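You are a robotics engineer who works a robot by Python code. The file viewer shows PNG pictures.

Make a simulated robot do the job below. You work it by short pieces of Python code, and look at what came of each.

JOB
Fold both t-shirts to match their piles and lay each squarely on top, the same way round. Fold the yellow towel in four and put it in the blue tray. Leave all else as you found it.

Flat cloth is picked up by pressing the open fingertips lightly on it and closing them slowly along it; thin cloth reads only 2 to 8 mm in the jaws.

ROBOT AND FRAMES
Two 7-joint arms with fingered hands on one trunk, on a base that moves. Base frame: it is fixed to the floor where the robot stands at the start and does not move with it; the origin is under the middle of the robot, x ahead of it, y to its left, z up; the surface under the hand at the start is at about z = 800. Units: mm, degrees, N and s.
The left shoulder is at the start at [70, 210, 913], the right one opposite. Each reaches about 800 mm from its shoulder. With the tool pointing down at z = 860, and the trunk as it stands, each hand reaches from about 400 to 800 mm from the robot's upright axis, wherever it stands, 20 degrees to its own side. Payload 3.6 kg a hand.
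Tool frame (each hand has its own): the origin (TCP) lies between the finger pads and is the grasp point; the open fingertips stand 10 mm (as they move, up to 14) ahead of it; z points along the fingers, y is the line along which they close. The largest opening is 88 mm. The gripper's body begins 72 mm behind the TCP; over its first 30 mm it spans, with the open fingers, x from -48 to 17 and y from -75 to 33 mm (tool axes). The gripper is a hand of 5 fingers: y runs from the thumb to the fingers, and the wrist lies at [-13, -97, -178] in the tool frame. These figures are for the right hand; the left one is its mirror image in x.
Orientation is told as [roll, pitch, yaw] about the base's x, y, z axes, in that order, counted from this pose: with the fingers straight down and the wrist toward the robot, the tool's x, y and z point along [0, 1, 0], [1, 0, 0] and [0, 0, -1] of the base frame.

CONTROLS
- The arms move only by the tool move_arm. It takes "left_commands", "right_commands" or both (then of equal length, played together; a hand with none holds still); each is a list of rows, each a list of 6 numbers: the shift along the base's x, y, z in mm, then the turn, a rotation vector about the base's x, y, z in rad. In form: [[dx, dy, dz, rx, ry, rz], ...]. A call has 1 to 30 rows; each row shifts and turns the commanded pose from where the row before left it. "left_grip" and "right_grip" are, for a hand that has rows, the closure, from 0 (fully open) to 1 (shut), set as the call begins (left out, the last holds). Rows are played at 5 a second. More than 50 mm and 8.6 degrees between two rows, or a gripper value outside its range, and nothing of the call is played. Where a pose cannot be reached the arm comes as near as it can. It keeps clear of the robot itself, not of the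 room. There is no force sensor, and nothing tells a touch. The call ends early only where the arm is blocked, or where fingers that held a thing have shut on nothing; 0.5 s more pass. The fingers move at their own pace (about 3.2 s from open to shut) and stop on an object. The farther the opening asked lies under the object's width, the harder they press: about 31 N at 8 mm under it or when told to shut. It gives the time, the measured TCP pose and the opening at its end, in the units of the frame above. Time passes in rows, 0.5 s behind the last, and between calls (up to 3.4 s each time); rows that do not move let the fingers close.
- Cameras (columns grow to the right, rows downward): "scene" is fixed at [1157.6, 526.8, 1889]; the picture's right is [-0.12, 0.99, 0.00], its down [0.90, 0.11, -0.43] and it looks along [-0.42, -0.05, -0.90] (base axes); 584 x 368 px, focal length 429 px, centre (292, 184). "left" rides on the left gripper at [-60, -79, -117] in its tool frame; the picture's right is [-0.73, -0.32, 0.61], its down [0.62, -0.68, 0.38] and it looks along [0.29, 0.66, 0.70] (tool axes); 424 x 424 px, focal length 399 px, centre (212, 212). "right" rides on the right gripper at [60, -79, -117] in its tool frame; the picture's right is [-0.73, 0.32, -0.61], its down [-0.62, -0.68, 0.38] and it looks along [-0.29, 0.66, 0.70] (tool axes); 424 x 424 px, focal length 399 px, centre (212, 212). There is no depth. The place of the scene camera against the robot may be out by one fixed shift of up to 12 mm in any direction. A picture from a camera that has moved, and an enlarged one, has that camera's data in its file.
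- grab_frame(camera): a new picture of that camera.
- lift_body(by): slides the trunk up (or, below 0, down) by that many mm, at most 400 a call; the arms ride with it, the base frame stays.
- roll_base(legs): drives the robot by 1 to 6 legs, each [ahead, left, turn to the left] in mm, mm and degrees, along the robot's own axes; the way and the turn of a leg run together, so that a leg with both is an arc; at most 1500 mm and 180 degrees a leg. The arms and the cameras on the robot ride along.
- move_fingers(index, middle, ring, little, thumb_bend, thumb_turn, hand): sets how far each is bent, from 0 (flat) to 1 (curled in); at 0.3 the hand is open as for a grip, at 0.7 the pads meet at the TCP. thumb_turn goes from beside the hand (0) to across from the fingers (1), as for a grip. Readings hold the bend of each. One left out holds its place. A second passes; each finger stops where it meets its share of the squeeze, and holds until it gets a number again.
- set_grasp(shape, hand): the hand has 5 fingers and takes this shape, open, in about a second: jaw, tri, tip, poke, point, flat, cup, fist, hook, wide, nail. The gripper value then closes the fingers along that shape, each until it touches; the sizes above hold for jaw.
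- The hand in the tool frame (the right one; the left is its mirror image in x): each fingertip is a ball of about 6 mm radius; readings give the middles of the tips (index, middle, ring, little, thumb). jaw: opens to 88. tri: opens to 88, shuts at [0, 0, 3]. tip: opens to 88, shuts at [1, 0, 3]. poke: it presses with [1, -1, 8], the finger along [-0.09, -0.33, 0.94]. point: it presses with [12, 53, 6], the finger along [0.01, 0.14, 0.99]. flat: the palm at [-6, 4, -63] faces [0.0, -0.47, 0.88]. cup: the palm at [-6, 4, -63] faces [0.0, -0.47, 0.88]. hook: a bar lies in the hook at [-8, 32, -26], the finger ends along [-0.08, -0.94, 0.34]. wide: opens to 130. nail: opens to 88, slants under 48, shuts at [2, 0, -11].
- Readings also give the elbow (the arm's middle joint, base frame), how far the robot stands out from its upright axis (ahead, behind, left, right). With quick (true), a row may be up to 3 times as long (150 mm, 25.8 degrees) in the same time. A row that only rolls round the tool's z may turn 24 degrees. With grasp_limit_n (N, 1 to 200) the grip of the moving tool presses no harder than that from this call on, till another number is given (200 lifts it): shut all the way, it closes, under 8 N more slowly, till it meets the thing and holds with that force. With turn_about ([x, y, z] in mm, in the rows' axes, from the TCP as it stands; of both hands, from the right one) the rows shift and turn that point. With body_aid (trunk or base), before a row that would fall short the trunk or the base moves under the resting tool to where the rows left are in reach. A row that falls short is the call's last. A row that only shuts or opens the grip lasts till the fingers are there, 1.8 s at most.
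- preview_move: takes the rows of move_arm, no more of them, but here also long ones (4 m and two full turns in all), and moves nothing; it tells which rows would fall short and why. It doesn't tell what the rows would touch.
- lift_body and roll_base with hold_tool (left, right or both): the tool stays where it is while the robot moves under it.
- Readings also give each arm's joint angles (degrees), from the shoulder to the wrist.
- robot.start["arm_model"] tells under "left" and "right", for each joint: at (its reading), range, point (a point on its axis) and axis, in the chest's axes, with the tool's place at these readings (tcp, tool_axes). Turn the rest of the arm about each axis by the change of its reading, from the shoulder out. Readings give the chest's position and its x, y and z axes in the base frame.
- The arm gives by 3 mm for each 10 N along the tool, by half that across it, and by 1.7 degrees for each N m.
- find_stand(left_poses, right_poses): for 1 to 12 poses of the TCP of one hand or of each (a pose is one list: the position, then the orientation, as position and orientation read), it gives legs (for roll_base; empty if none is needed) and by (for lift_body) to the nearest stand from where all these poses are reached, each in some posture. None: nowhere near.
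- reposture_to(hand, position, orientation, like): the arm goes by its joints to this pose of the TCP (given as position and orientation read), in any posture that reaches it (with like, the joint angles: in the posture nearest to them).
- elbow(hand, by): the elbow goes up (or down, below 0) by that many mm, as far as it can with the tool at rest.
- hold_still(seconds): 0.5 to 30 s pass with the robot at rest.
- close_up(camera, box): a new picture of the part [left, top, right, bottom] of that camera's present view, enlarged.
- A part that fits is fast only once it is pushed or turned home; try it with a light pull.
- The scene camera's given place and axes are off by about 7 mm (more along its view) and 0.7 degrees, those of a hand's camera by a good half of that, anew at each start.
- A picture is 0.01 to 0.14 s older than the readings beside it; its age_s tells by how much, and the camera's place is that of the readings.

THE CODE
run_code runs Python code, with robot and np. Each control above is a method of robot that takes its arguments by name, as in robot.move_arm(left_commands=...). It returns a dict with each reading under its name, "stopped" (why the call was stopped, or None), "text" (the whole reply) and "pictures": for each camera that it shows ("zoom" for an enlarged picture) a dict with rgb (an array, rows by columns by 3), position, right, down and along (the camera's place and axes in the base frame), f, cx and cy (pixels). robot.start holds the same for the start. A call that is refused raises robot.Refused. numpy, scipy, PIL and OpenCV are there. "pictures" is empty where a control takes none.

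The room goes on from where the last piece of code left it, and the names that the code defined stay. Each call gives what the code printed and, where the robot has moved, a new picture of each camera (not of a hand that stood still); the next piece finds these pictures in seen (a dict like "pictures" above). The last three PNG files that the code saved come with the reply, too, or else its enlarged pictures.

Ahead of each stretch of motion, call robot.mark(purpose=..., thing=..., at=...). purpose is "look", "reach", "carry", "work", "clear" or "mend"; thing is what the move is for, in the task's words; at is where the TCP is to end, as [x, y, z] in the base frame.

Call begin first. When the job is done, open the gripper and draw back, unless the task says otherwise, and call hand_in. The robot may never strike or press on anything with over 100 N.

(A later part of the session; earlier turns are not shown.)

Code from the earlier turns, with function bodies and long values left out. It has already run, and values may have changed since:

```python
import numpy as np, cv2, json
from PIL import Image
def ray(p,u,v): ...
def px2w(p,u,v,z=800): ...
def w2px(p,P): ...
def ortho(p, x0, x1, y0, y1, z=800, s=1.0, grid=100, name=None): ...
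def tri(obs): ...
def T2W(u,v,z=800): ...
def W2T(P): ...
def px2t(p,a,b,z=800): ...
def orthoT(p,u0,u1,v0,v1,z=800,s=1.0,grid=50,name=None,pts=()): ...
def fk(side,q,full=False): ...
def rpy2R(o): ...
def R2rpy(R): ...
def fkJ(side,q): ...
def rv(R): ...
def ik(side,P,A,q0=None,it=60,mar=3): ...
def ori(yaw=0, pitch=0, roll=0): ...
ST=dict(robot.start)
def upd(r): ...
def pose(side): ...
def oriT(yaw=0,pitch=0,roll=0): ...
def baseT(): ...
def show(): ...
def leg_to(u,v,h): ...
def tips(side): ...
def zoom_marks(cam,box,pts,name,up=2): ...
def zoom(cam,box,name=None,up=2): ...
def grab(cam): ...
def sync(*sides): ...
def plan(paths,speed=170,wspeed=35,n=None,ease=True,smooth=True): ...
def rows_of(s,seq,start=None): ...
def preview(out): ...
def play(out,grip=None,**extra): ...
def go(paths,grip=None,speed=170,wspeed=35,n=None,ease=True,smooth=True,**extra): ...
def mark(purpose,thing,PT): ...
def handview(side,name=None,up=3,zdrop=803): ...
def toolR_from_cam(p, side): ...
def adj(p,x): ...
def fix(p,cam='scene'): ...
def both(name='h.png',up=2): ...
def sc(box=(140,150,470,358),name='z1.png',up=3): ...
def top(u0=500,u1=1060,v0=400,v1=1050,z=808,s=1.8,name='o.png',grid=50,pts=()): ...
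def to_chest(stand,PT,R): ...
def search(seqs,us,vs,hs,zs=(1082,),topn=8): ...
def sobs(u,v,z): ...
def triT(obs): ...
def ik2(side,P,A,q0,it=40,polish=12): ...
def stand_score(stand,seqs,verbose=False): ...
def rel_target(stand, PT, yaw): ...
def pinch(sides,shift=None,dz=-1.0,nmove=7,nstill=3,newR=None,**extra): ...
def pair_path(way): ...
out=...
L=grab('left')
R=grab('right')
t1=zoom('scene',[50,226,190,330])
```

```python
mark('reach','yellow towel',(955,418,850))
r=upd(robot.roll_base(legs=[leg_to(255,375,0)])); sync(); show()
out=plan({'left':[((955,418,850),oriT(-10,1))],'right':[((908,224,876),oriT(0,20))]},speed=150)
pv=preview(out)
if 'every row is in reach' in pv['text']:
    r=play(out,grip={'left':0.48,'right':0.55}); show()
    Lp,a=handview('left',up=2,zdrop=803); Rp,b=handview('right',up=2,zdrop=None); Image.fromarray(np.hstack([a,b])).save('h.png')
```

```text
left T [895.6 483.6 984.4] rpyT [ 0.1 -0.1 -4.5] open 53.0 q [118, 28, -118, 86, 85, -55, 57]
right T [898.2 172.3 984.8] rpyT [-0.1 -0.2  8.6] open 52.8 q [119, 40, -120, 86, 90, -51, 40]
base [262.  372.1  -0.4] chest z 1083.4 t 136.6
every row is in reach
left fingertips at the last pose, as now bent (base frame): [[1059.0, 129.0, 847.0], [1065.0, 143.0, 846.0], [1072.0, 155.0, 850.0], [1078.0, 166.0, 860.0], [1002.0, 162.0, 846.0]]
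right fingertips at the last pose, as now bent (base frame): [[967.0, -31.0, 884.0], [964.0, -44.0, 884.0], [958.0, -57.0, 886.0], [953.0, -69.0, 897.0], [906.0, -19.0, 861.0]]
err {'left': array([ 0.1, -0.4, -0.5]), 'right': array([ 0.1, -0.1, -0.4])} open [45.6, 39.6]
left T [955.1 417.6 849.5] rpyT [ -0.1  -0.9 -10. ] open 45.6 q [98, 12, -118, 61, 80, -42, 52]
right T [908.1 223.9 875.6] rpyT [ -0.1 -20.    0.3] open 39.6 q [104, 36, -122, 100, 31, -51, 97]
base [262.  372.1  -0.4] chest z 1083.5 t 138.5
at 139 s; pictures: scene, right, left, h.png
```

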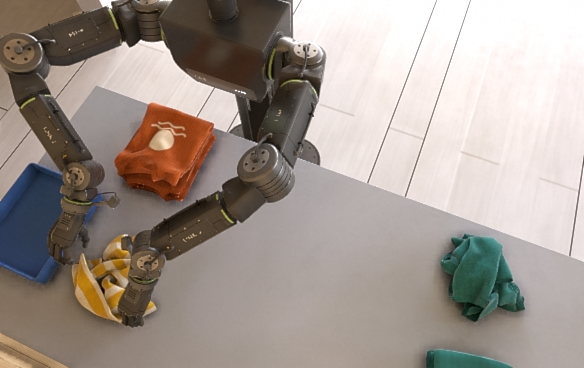

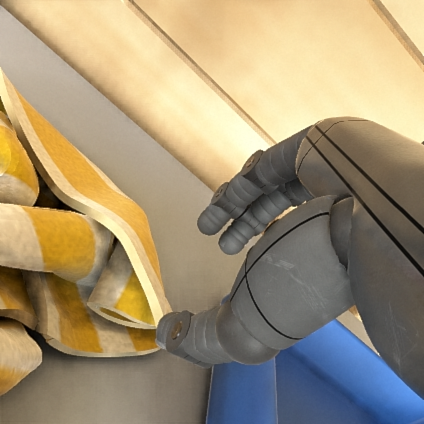

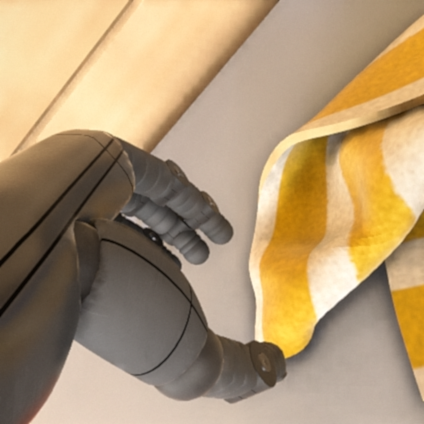

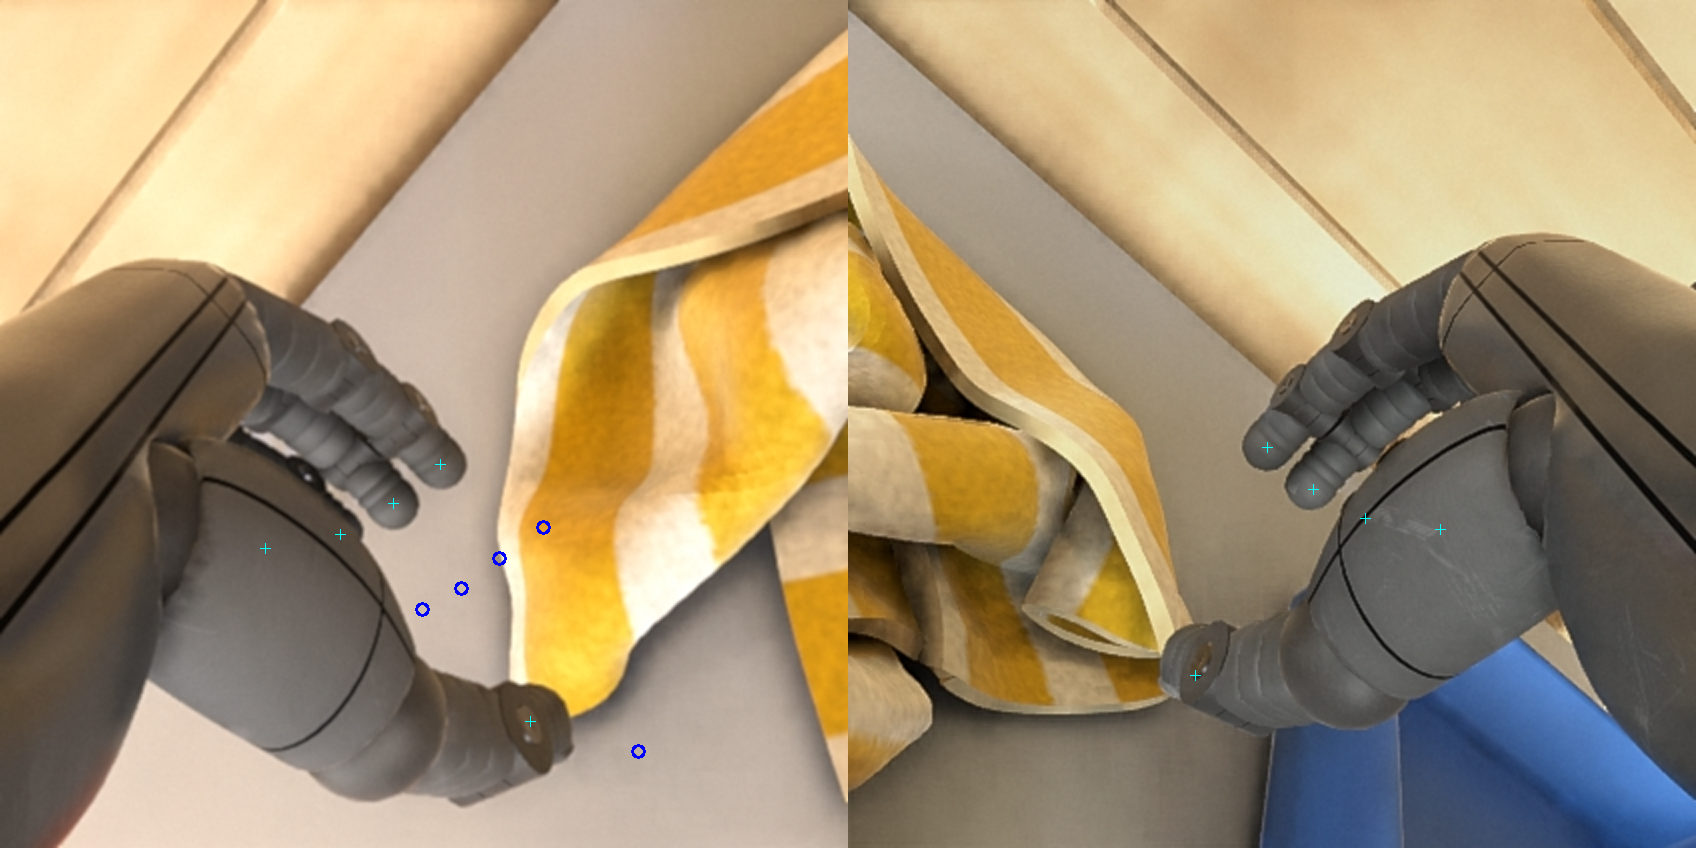

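```python
zo=zoom('scene',[95,90,235,205],'z1.png',up=3)
orthoT(zo,400,760,100,450,z=885,s=2.6,grid=20,name='o.png');
print('B',triT([(t1,482/3,295/3),(Rp,(1163-848)/2,650/2)]))
print('2nd fold',triT([(t1,596/3,420/3),(Rp,(1024-848)/2,606/2)]))
def curve3d(pA,ptsA,pB,ptsB):
    # for each point of A find the nearest ray along polyline B
    ptsB=np.array(ptsB,float); d=np.r_[0,np.cumsum(np.linalg.norm(np.diff(ptsB,axis=0),axis=1))]
    ss=np.linspace(0,d[-1],200); B=np.stack([np.interp(ss,d,ptsB[:,i]) for i in(0,1)],1)
    for a in ptsA:
        c=[tri([(pA,*a),(pB,*b)]) for b in B]; i=int(np.argmin([x[1].sum() for x in c])); print(a,W2T(c[i][0]).round(1),c[i][1])
curve3d(t1,[(a/3,b/3) for a,b in[(500,330),(512,380),(530,435),(555,475),(620,570),(700,715)]],Rp,[((a-848)/2,b/2) for a,b in [(1163,650),(1140,585),(1110,500),(1075,455),(1020,415),(965,385),(900,280),(850,170)]])
```

```text
B (array([905.7, 219. , 844.4]), array([0.9, 0.9]))
2nd fold (array([919.4, 243.9, 816.2]), array([0.6, 0.6]))
(166.66666666666666, 110.0) [911.3 227.6 846.1] [0.1 0.1]
(170.66666666666666, 126.66666666666667) [920.4 238.1 848.3] [0.1 0.1]
(176.66666666666666, 145.0) [929.9 250.2 849.4] [0.1 0.1]
(185.0, 158.33333333333334) [935.5 259.8 847.5] [0.1 0.1]
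(206.66666666666666, 190.0) [947.9 280.  835.7] [0.1 0.1]
(233.33333333333334, 238.33333333333334) [969.2 313.1 831.2] [0.1 0.1]
at 139 s; pictures: z1.png, o.png
```

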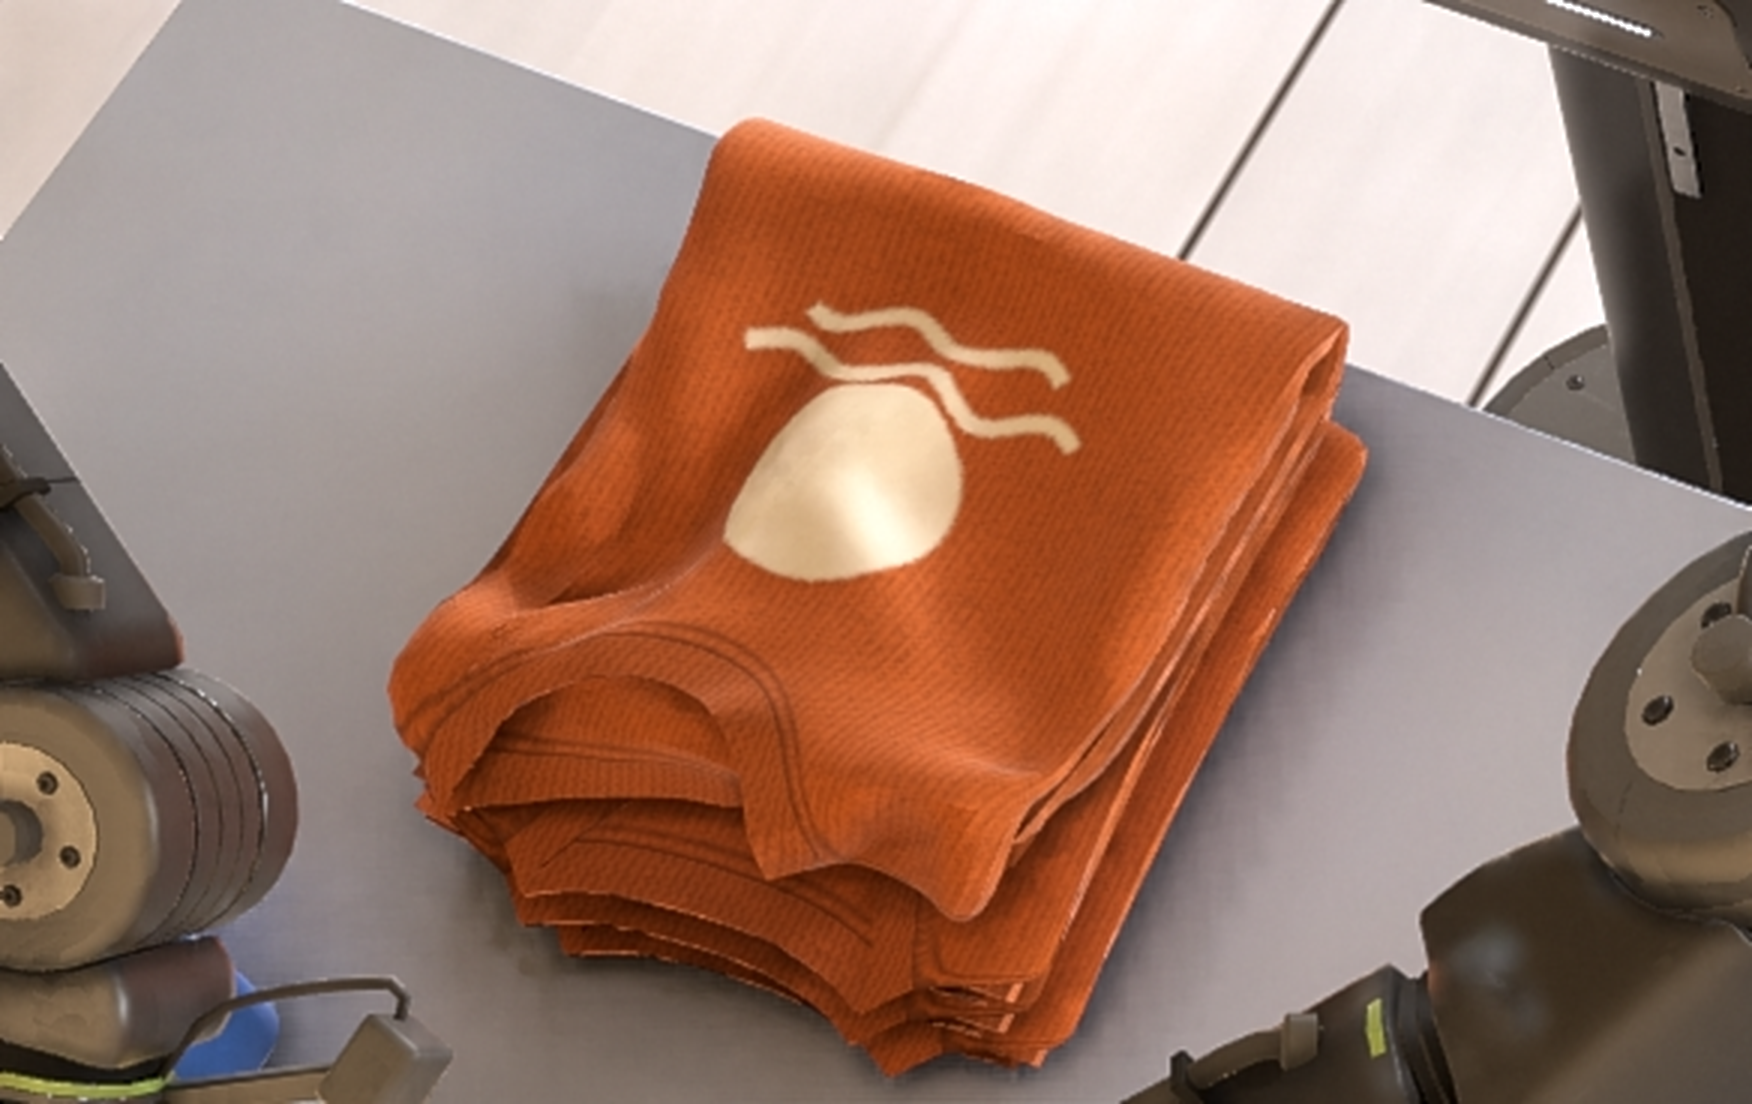

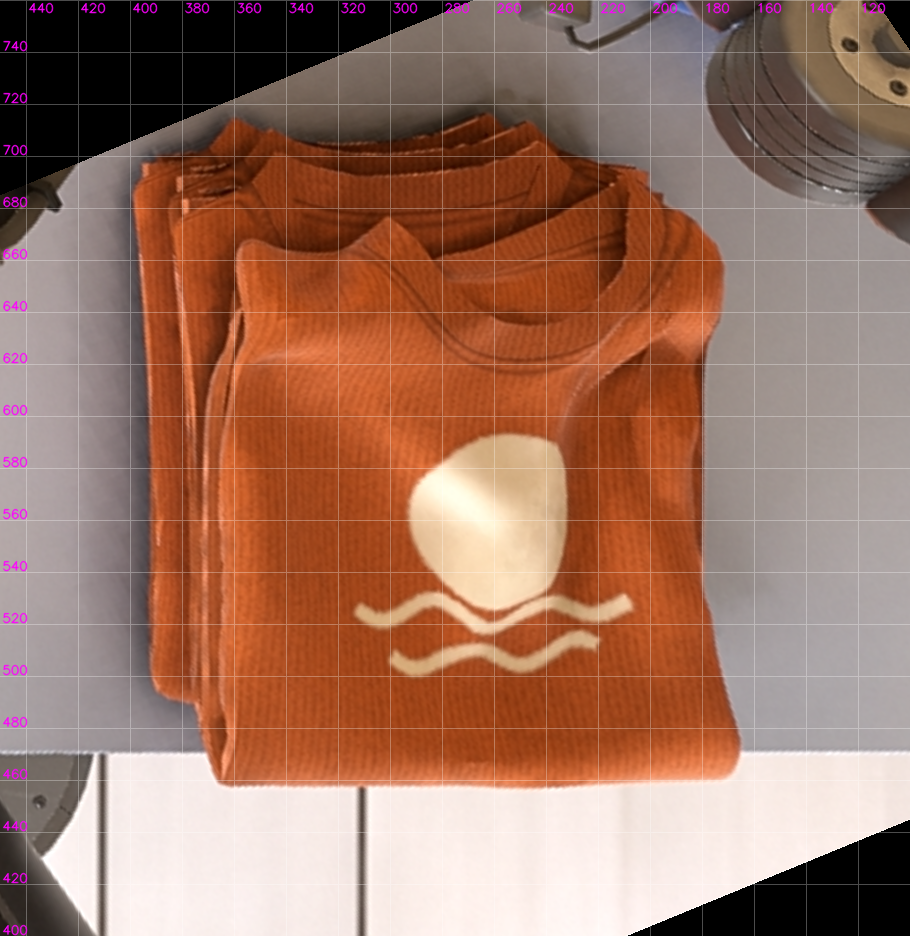

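```python
mark('reach','yellow towel',(953,418,809))
r=go({'left':[((953,418,822),oriT(-10,1)),((953,418,808),oriT(-10,1))],'right':[((921,231,853),oriT(0,20)),((926,231,840),oriT(0,20))]},speed=50)
print(W2T(tips('left')).round(1)); both('h0.png')
r=pinch(['left','right'],{},dz={'left':-0.5,'right':0},nmove=8,nstill=3,grasp_limit_n=18); show()
print(ST['left_fingertips'],ST['right_fingertips']); both()
```

```text
err {'left': array([ 0.9, -0.2,  2.4]), 'right': array([-0.2, -0.5, -0.3])} open [45.4, 39.6]
[[980.9 408.  808.2]
 [983.2 421.2 808. ]
 [986.1 435.5 811.2]
 [990.3 448.3 821.3]
 [925.3 423.1 807. ]]
err {'left': array([ 1.1, -0.7,  4.2]), 'right': array([ 0.6, -0.1, -0.6])} open [0.0, 0.0]
left T [954.1 417.3 811.7] rpyT [ -0.1  -1.4 -10.1] open 0.0 q [93, 12, -117, 59, 74, -40, 54]
right T [926.6 230.9 839.4] rpyT [ -0.1 -20.    0.3] open 0.0 q [98, 32, -122, 92, 28, -48, 99]
base [262.  372.1  -0.4] chest z 1083.4 t 145.7
[[-4.9, 7.5, 3.9], [10.7, 6.7, 3.7], [22.5, -0.6, -0.7], [36.0, -0.1, -11.0], [0.7, -5.9, 3.8]] [[5.0, 2.8, 2.9], [-10.6, 2.4, 4.5], [-22.9, -1.4, 0.6], [-36.4, -0.2, -10.2], [-1.6, -10.2, 2.9]]
at 146 s; pictures: scene, right, left, h0.png, h.png
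```

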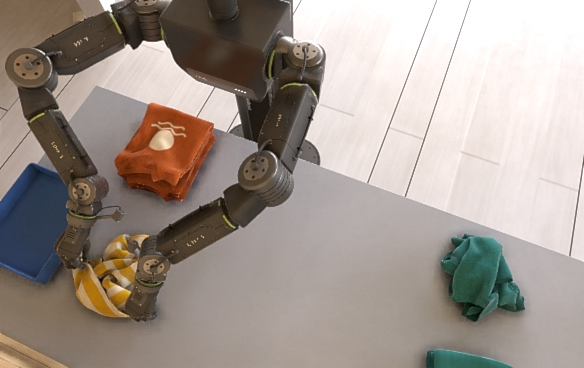

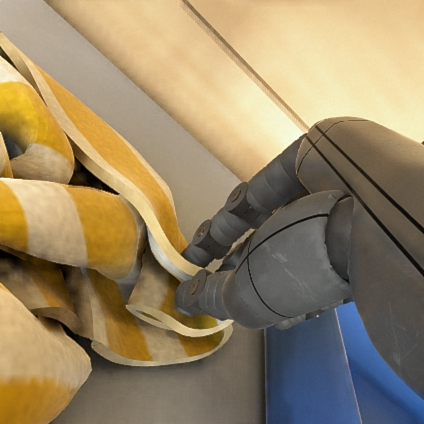

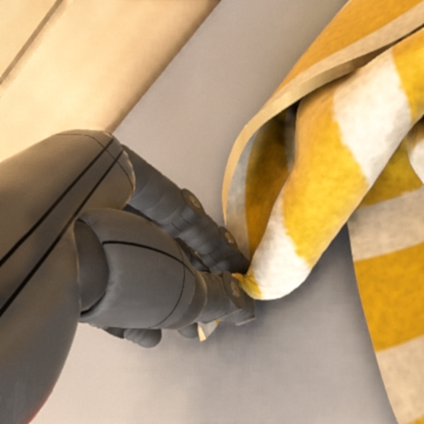

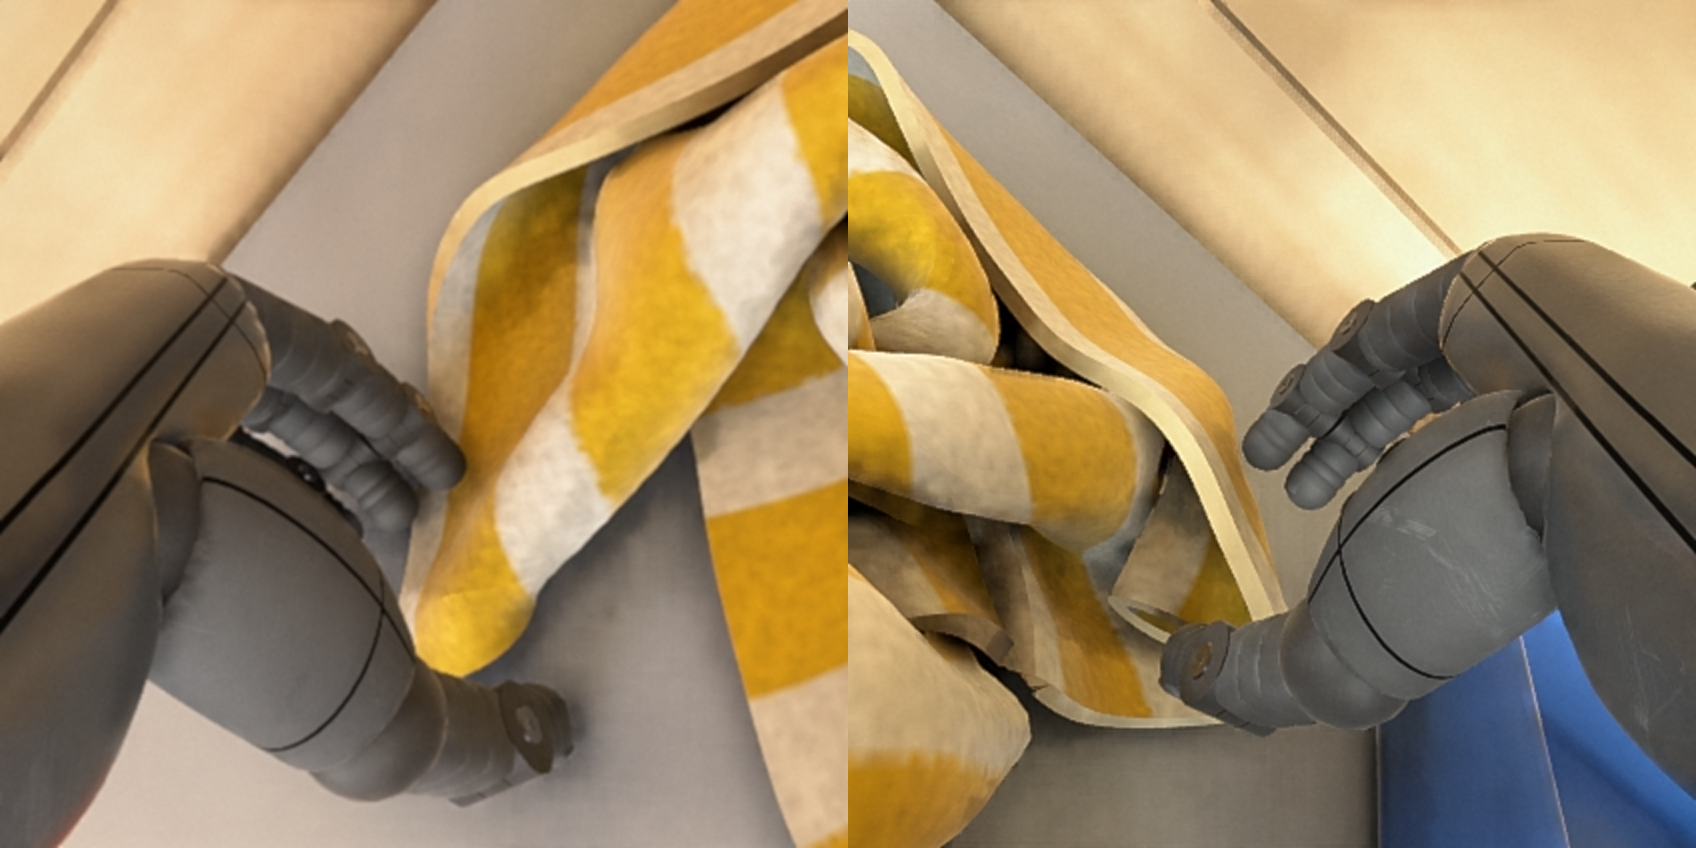

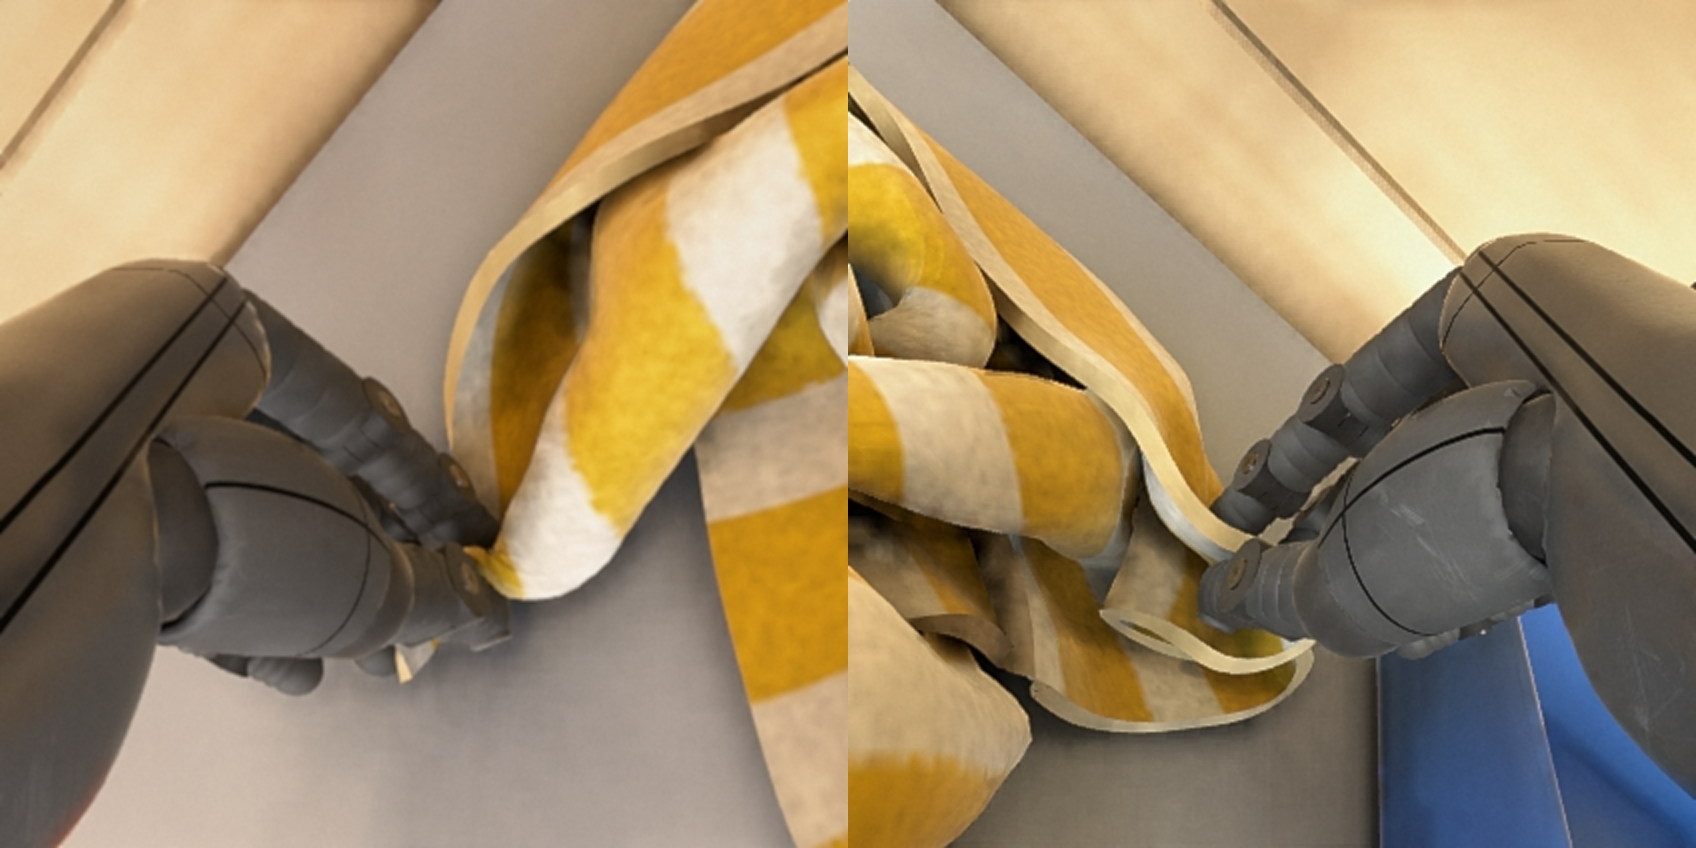

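```python
out=plan({'left':[((945,450,900),oriT(-10,10)),((880,530,1120),oriT(-10,30))],'right':[((930,240,915),oriT(4,20)),((880,298,1120),oriT(10,30))]},speed=150)
pv=preview(out)
if 'every row is in reach' in pv['text']:
    mark('work','yellow towel',(880,530,1120))
    r=play(out); show(); both(); zoom('scene',[0,150,330,358],'z1.png',up=2);
```

```text
every row is in reach
left fingertips at the last pose, as now bent (base frame): [[995.0, 268.0, 1120.0], [1002.0, 282.0, 1120.0], [999.0, 297.0, 1119.0], [1001.0, 310.0, 1128.0], [988.0, 278.0, 1114.0]]
right fingertips at the last pose, as now bent (base frame): [[932.0, 57.0, 1118.0], [931.0, 41.0, 1116.0], [924.0, 29.0, 1118.0], [919.0, 17.0, 1128.0], [921.0, 52.0, 1112.0]]
err {'left': array([-0.3,  0.5, -0.4]), 'right': array([-0. , -0. , -0.6])} open [0.0, 0.0]
left T [ 879.7  530.5 1119.6] rpyT [ -0.2 -30.1  -9.8] open 0.0 q [127, 48, -112, 107, 56, -49, 68]
right T [ 880.   298.  1119.4] rpyT [  0.2 -30.    9.8] open 0.0 q [130, 34, -115, 104, 55, -51, 81]
base [262.  372.1  -0.4] chest z 1084.0 t 149.9
at 151 s; pictures: scene, right, left, h.png, z1.png
```

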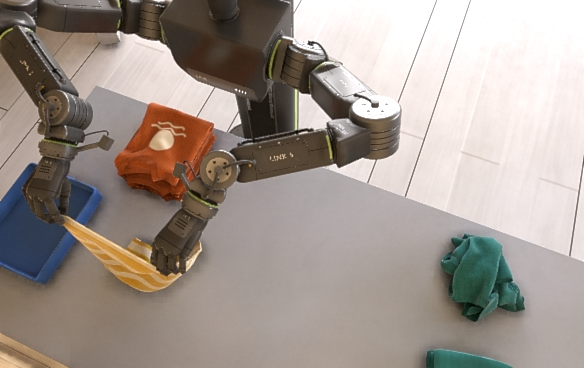

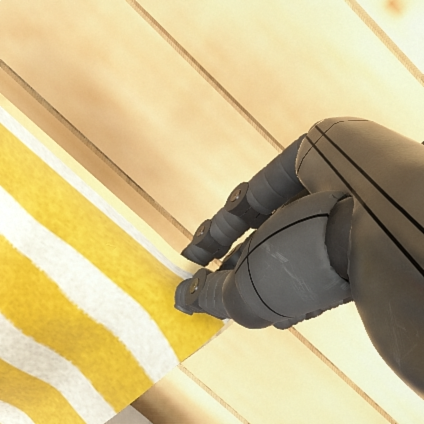

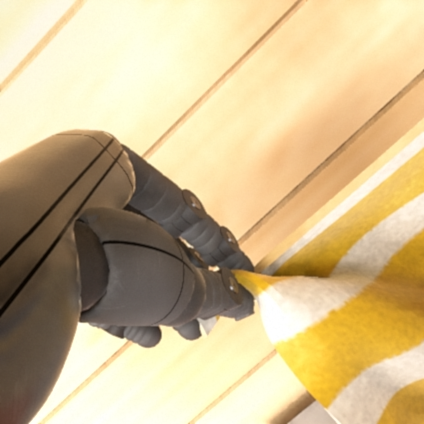

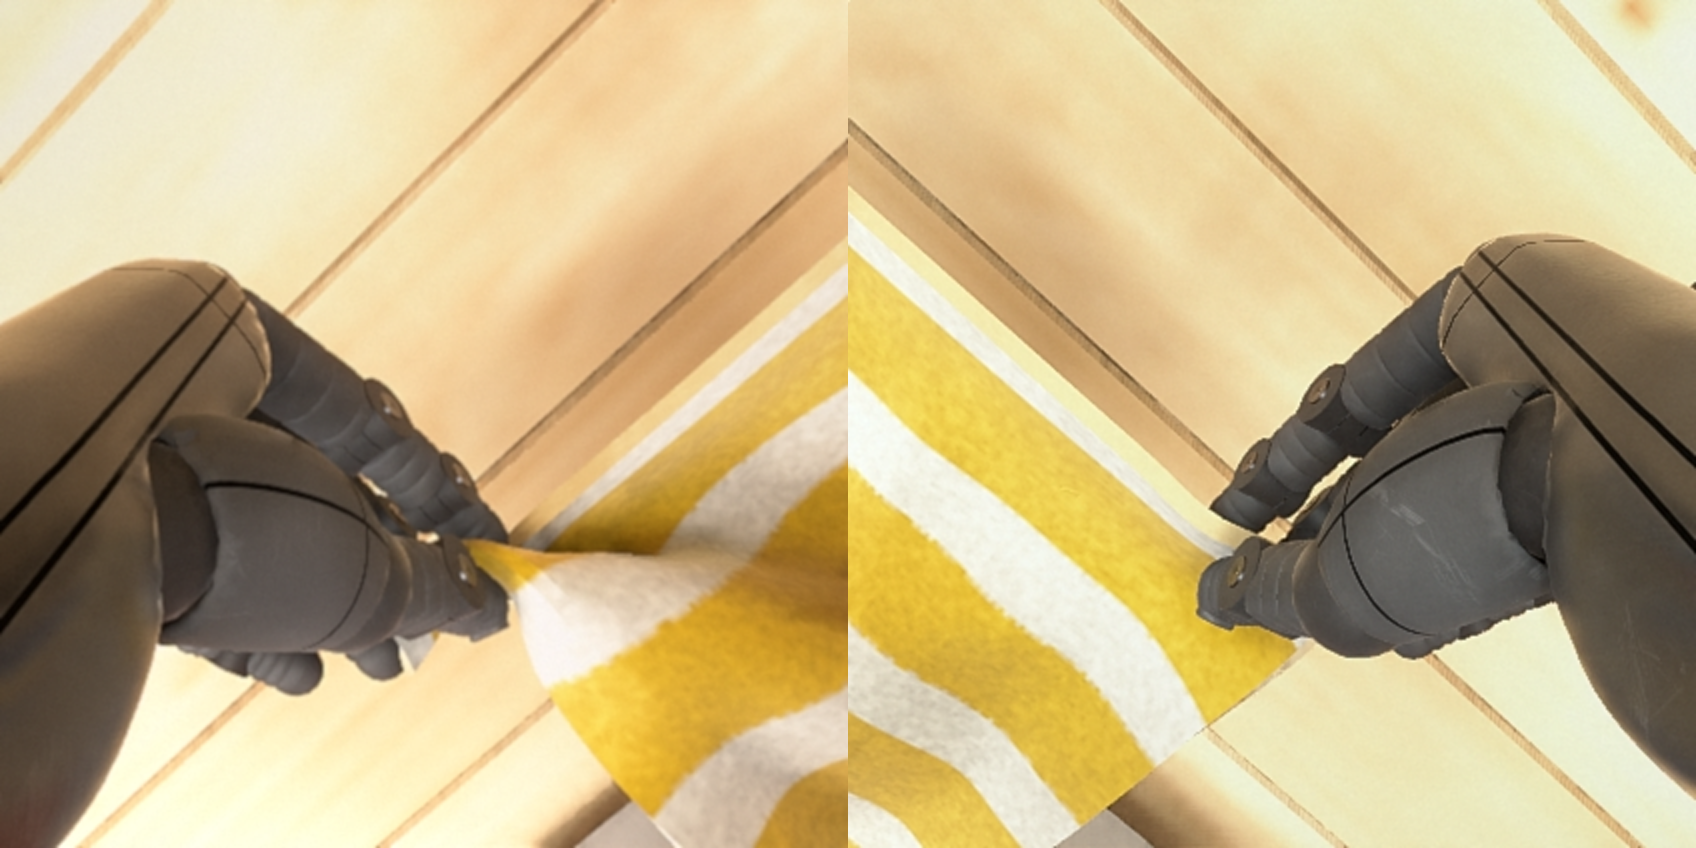

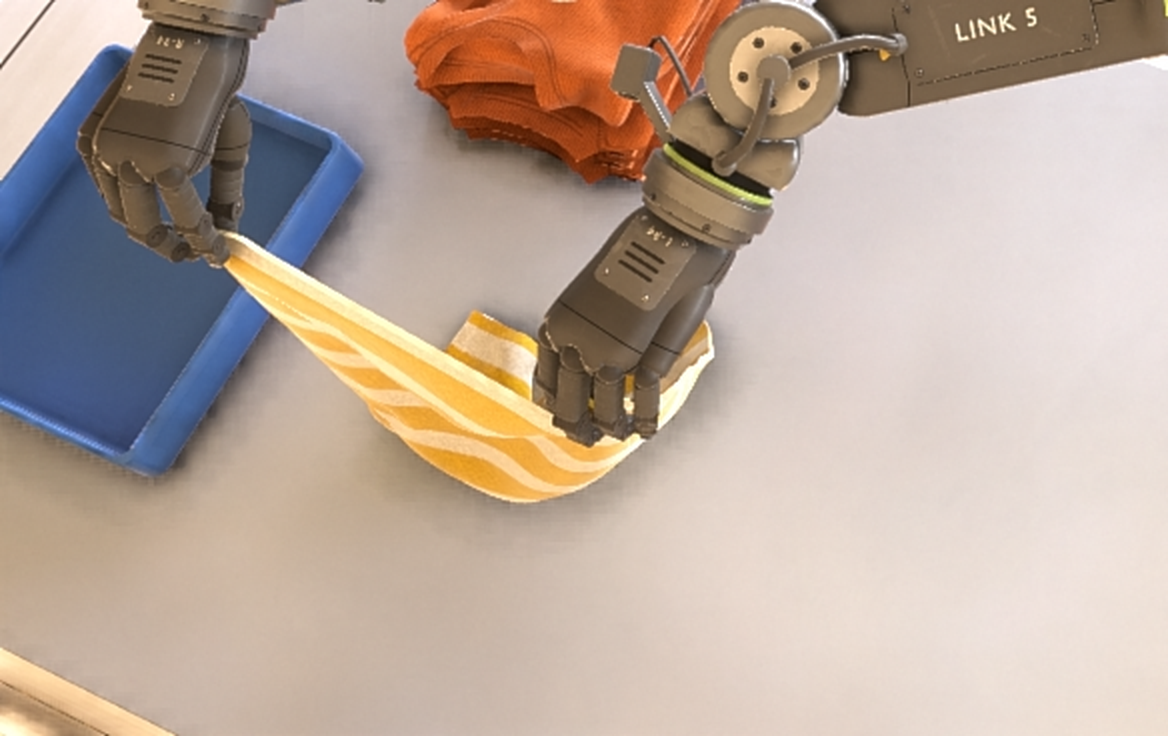

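```python
mark('carry','yellow towel',(800,800,1320))
r=upd(robot.lift_body(by=200)); sync()
r=upd(robot.roll_base(legs=[leg_to(120,640,0)])); sync(); show(); both(); zoom('scene',[120,60,480,330],'z1.png',up=2);
```

```text
left T [ 735.5  792.4 1319.6] rpyT [ -0.2 -30.1  -9.9] open 0.0 q [128, 48, -113, 107, 56, -49, 69]
right T [ 735.2  560.4 1319.1] rpyT [  0.  -29.9   9.8] open 0.0 q [130, 34, -115, 104, 55, -51, 81]
base [114.2 634.6  -0.4] chest z 1283.5 t 157.5
at 160 s; pictures: scene, right, left, h.png, z1.png
```

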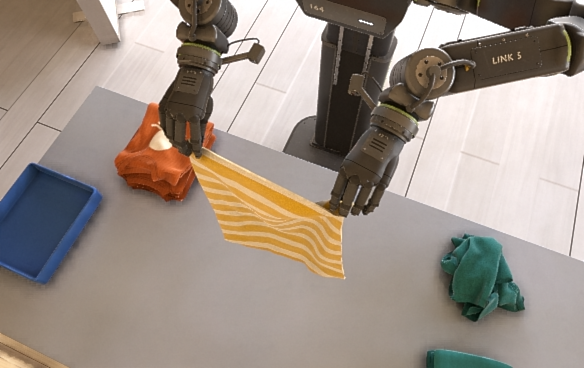

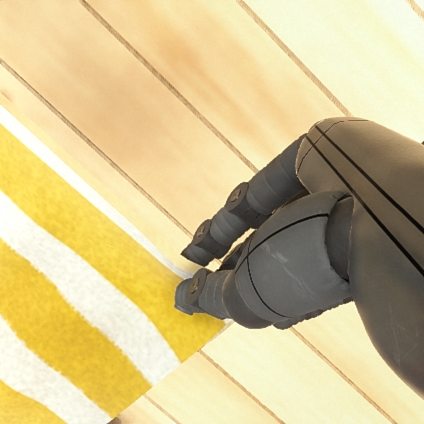

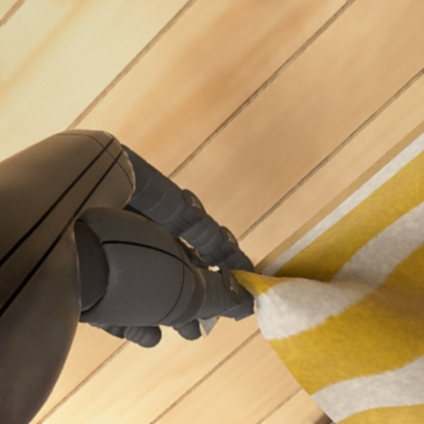

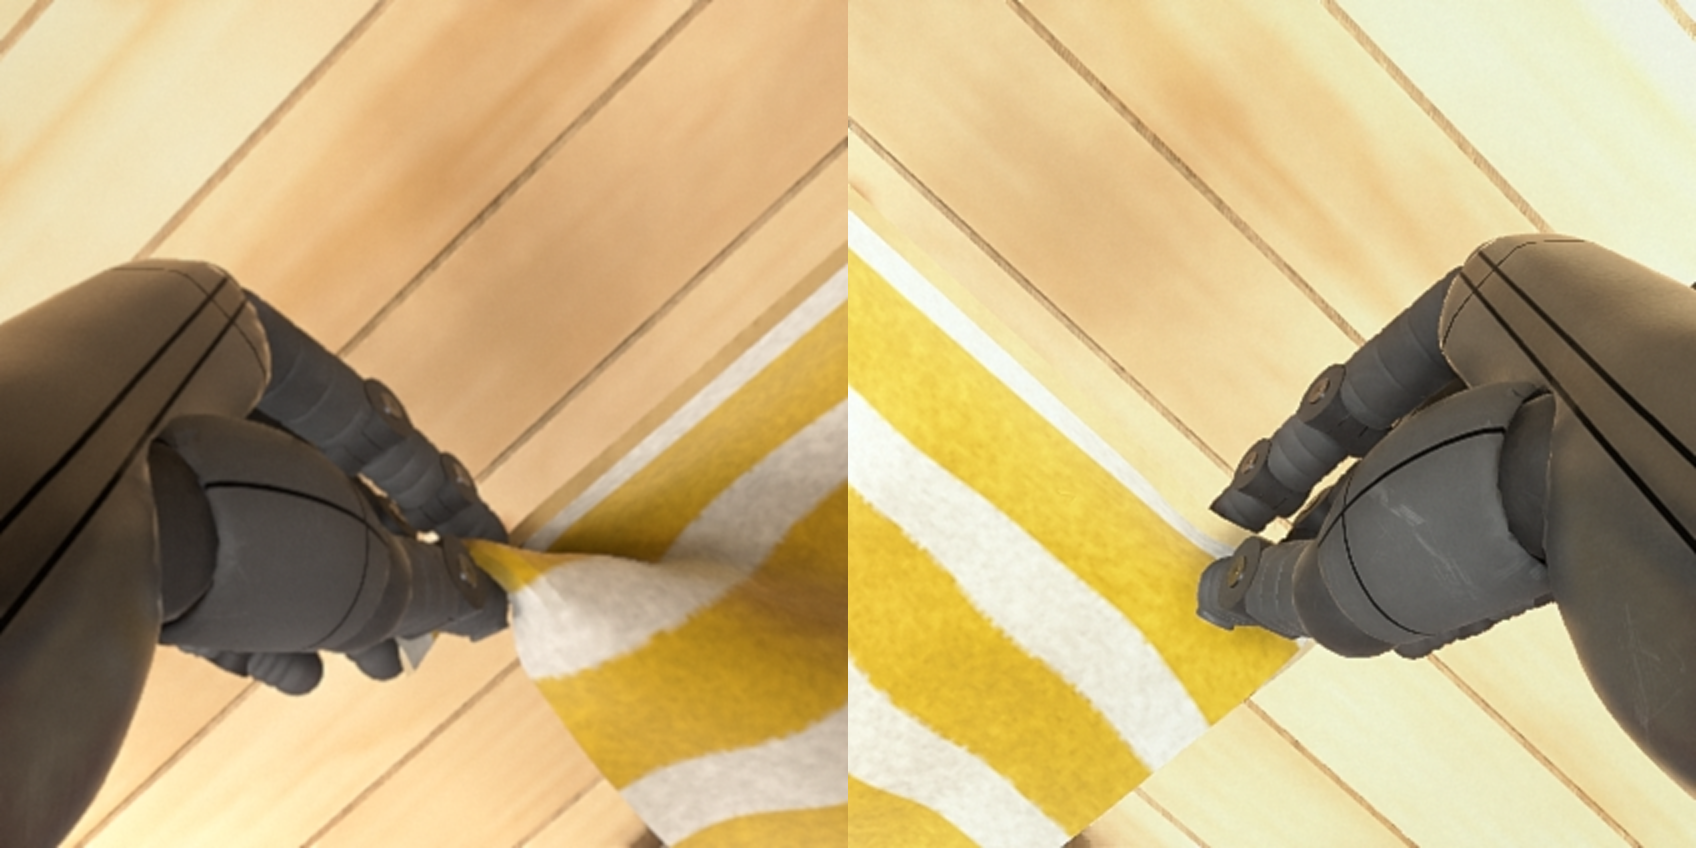

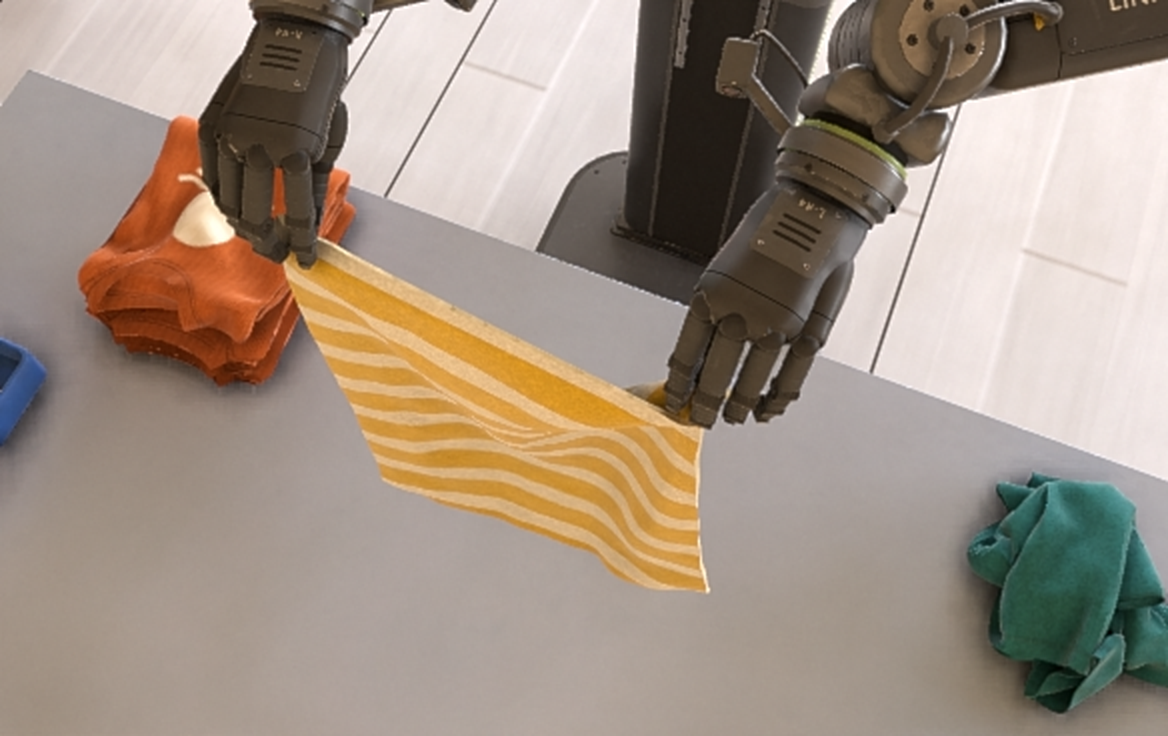

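```python
z=zoom('scene',[180,135,360,290],'z1.png',up=3)
zz=zoom('scene',[120,60,480,330])
def at_u(p,a,b,u):
    d=W2T(ray(p,a,b)); o=W2T(p['position']); return (o+d*(u-o[0])/d[0]).round(1)
for u in (715,725,735,745): print(u,at_u(zz,383/2,482/2,u),at_u(zz,708/2,592/2,u),at_u(zz,284/2,262/2,u))
```

```text
715 [715.  513.  784.3] [715.  843.  860.1] [ 715.   513.4 1233.2]
725 [725.  524.5 826. ] [725. 842. 899.] [ 725.   524.8 1257.9]
735 [735.  536.  867.8] [735.  841.  937.8] [ 735.   536.3 1282.7]
745 [745.  547.4 909.5] [745.  840.  976.7] [ 745.   547.7 1307.4]
at 161 s; pictures: z1.png
```

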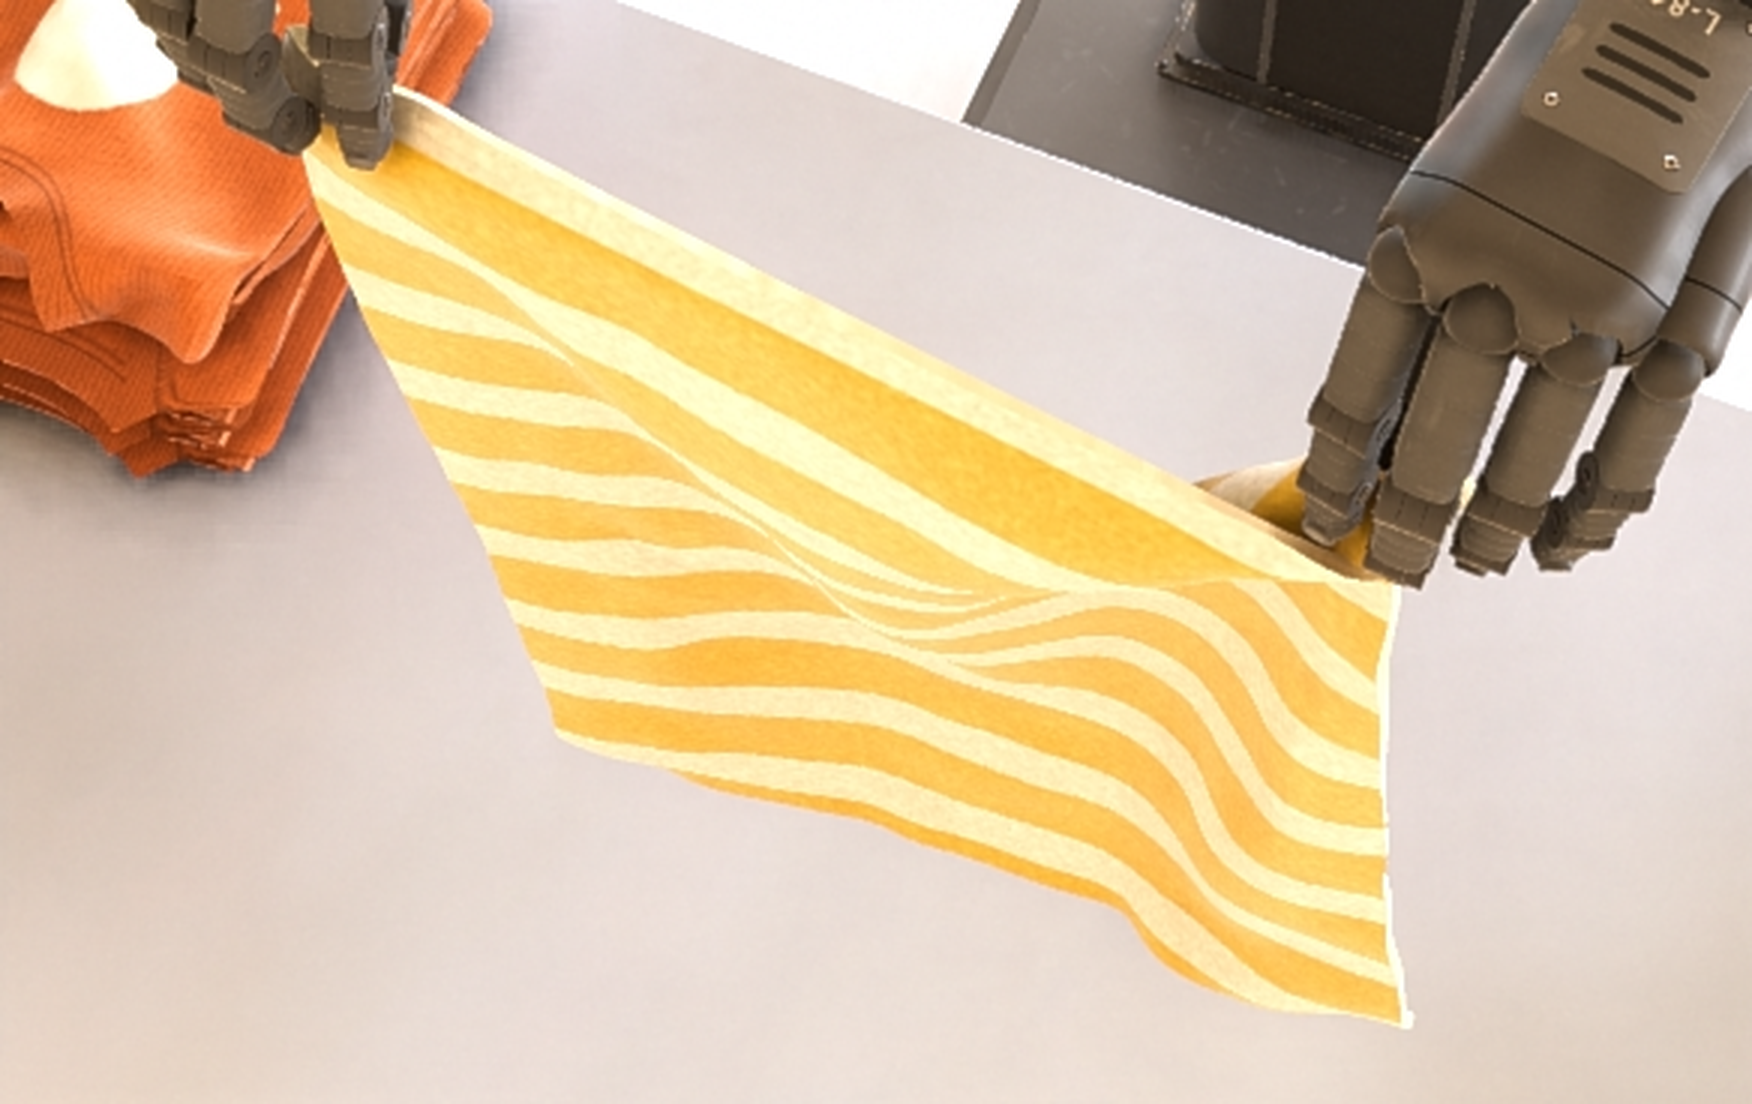

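```python
def two(way,vc,h,yl=-10,yr=10):
    return {'left':[((u,vc+h,z),oriT(yl,p)) for u,z,p in way],'right':[((u,vc-h,z),oriT(yr,p)) for u,z,p in way]}
out=plan(two([(640,1305,20),(590,1272,15),(620,1235,15),(760,1115,20),(880,1015,28)],677,119),speed=130)
N=len(out['left']); print(N)
pv=preview(out)
if 'every row is in reach' in pv['text']:
    mark('work','yellow towel',(880,796,1015))
    r=play(out); show(); both(); top(450,1000,420,940,z=803,s=1.8);
```

```text
25
every row is in reach
left fingertips at the last pose, as now bent (base frame): [[1066.0, 524.0, 1015.0], [1073.0, 539.0, 1014.0], [1069.0, 554.0, 1014.0], [1071.0, 567.0, 1024.0], [1060.0, 534.0, 1011.0]]
right fingertips at the last pose, as now bent (base frame): [[1003.0, 308.0, 1014.0], [1000.0, 292.0, 1012.0], [993.0, 281.0, 1014.0], [988.0, 268.0, 1024.0], [990.0, 303.0, 1009.0]]
err {'left': array([-0.5,  0.7,  0.1]), 'right': array([-0.7,  0.9,  0.2])} open [0.0, 0.0]
left T [ 879.5  796.7 1015.1] rpyT [  0.1 -27.7 -10.1] open 0.0 q [84, 27, -110, 60, 17, -21, 89]
right T [ 879.3  558.9 1015.2] rpyT [  0.1 -27.8  10.2] open 0.0 q [86, 15, -117, 56, 19, -26, 97]
base [114.2 634.6  -0.4] chest z 1282.9 t 166.8
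at 167 s; pictures: scene, right, left, h.png, o.png
```

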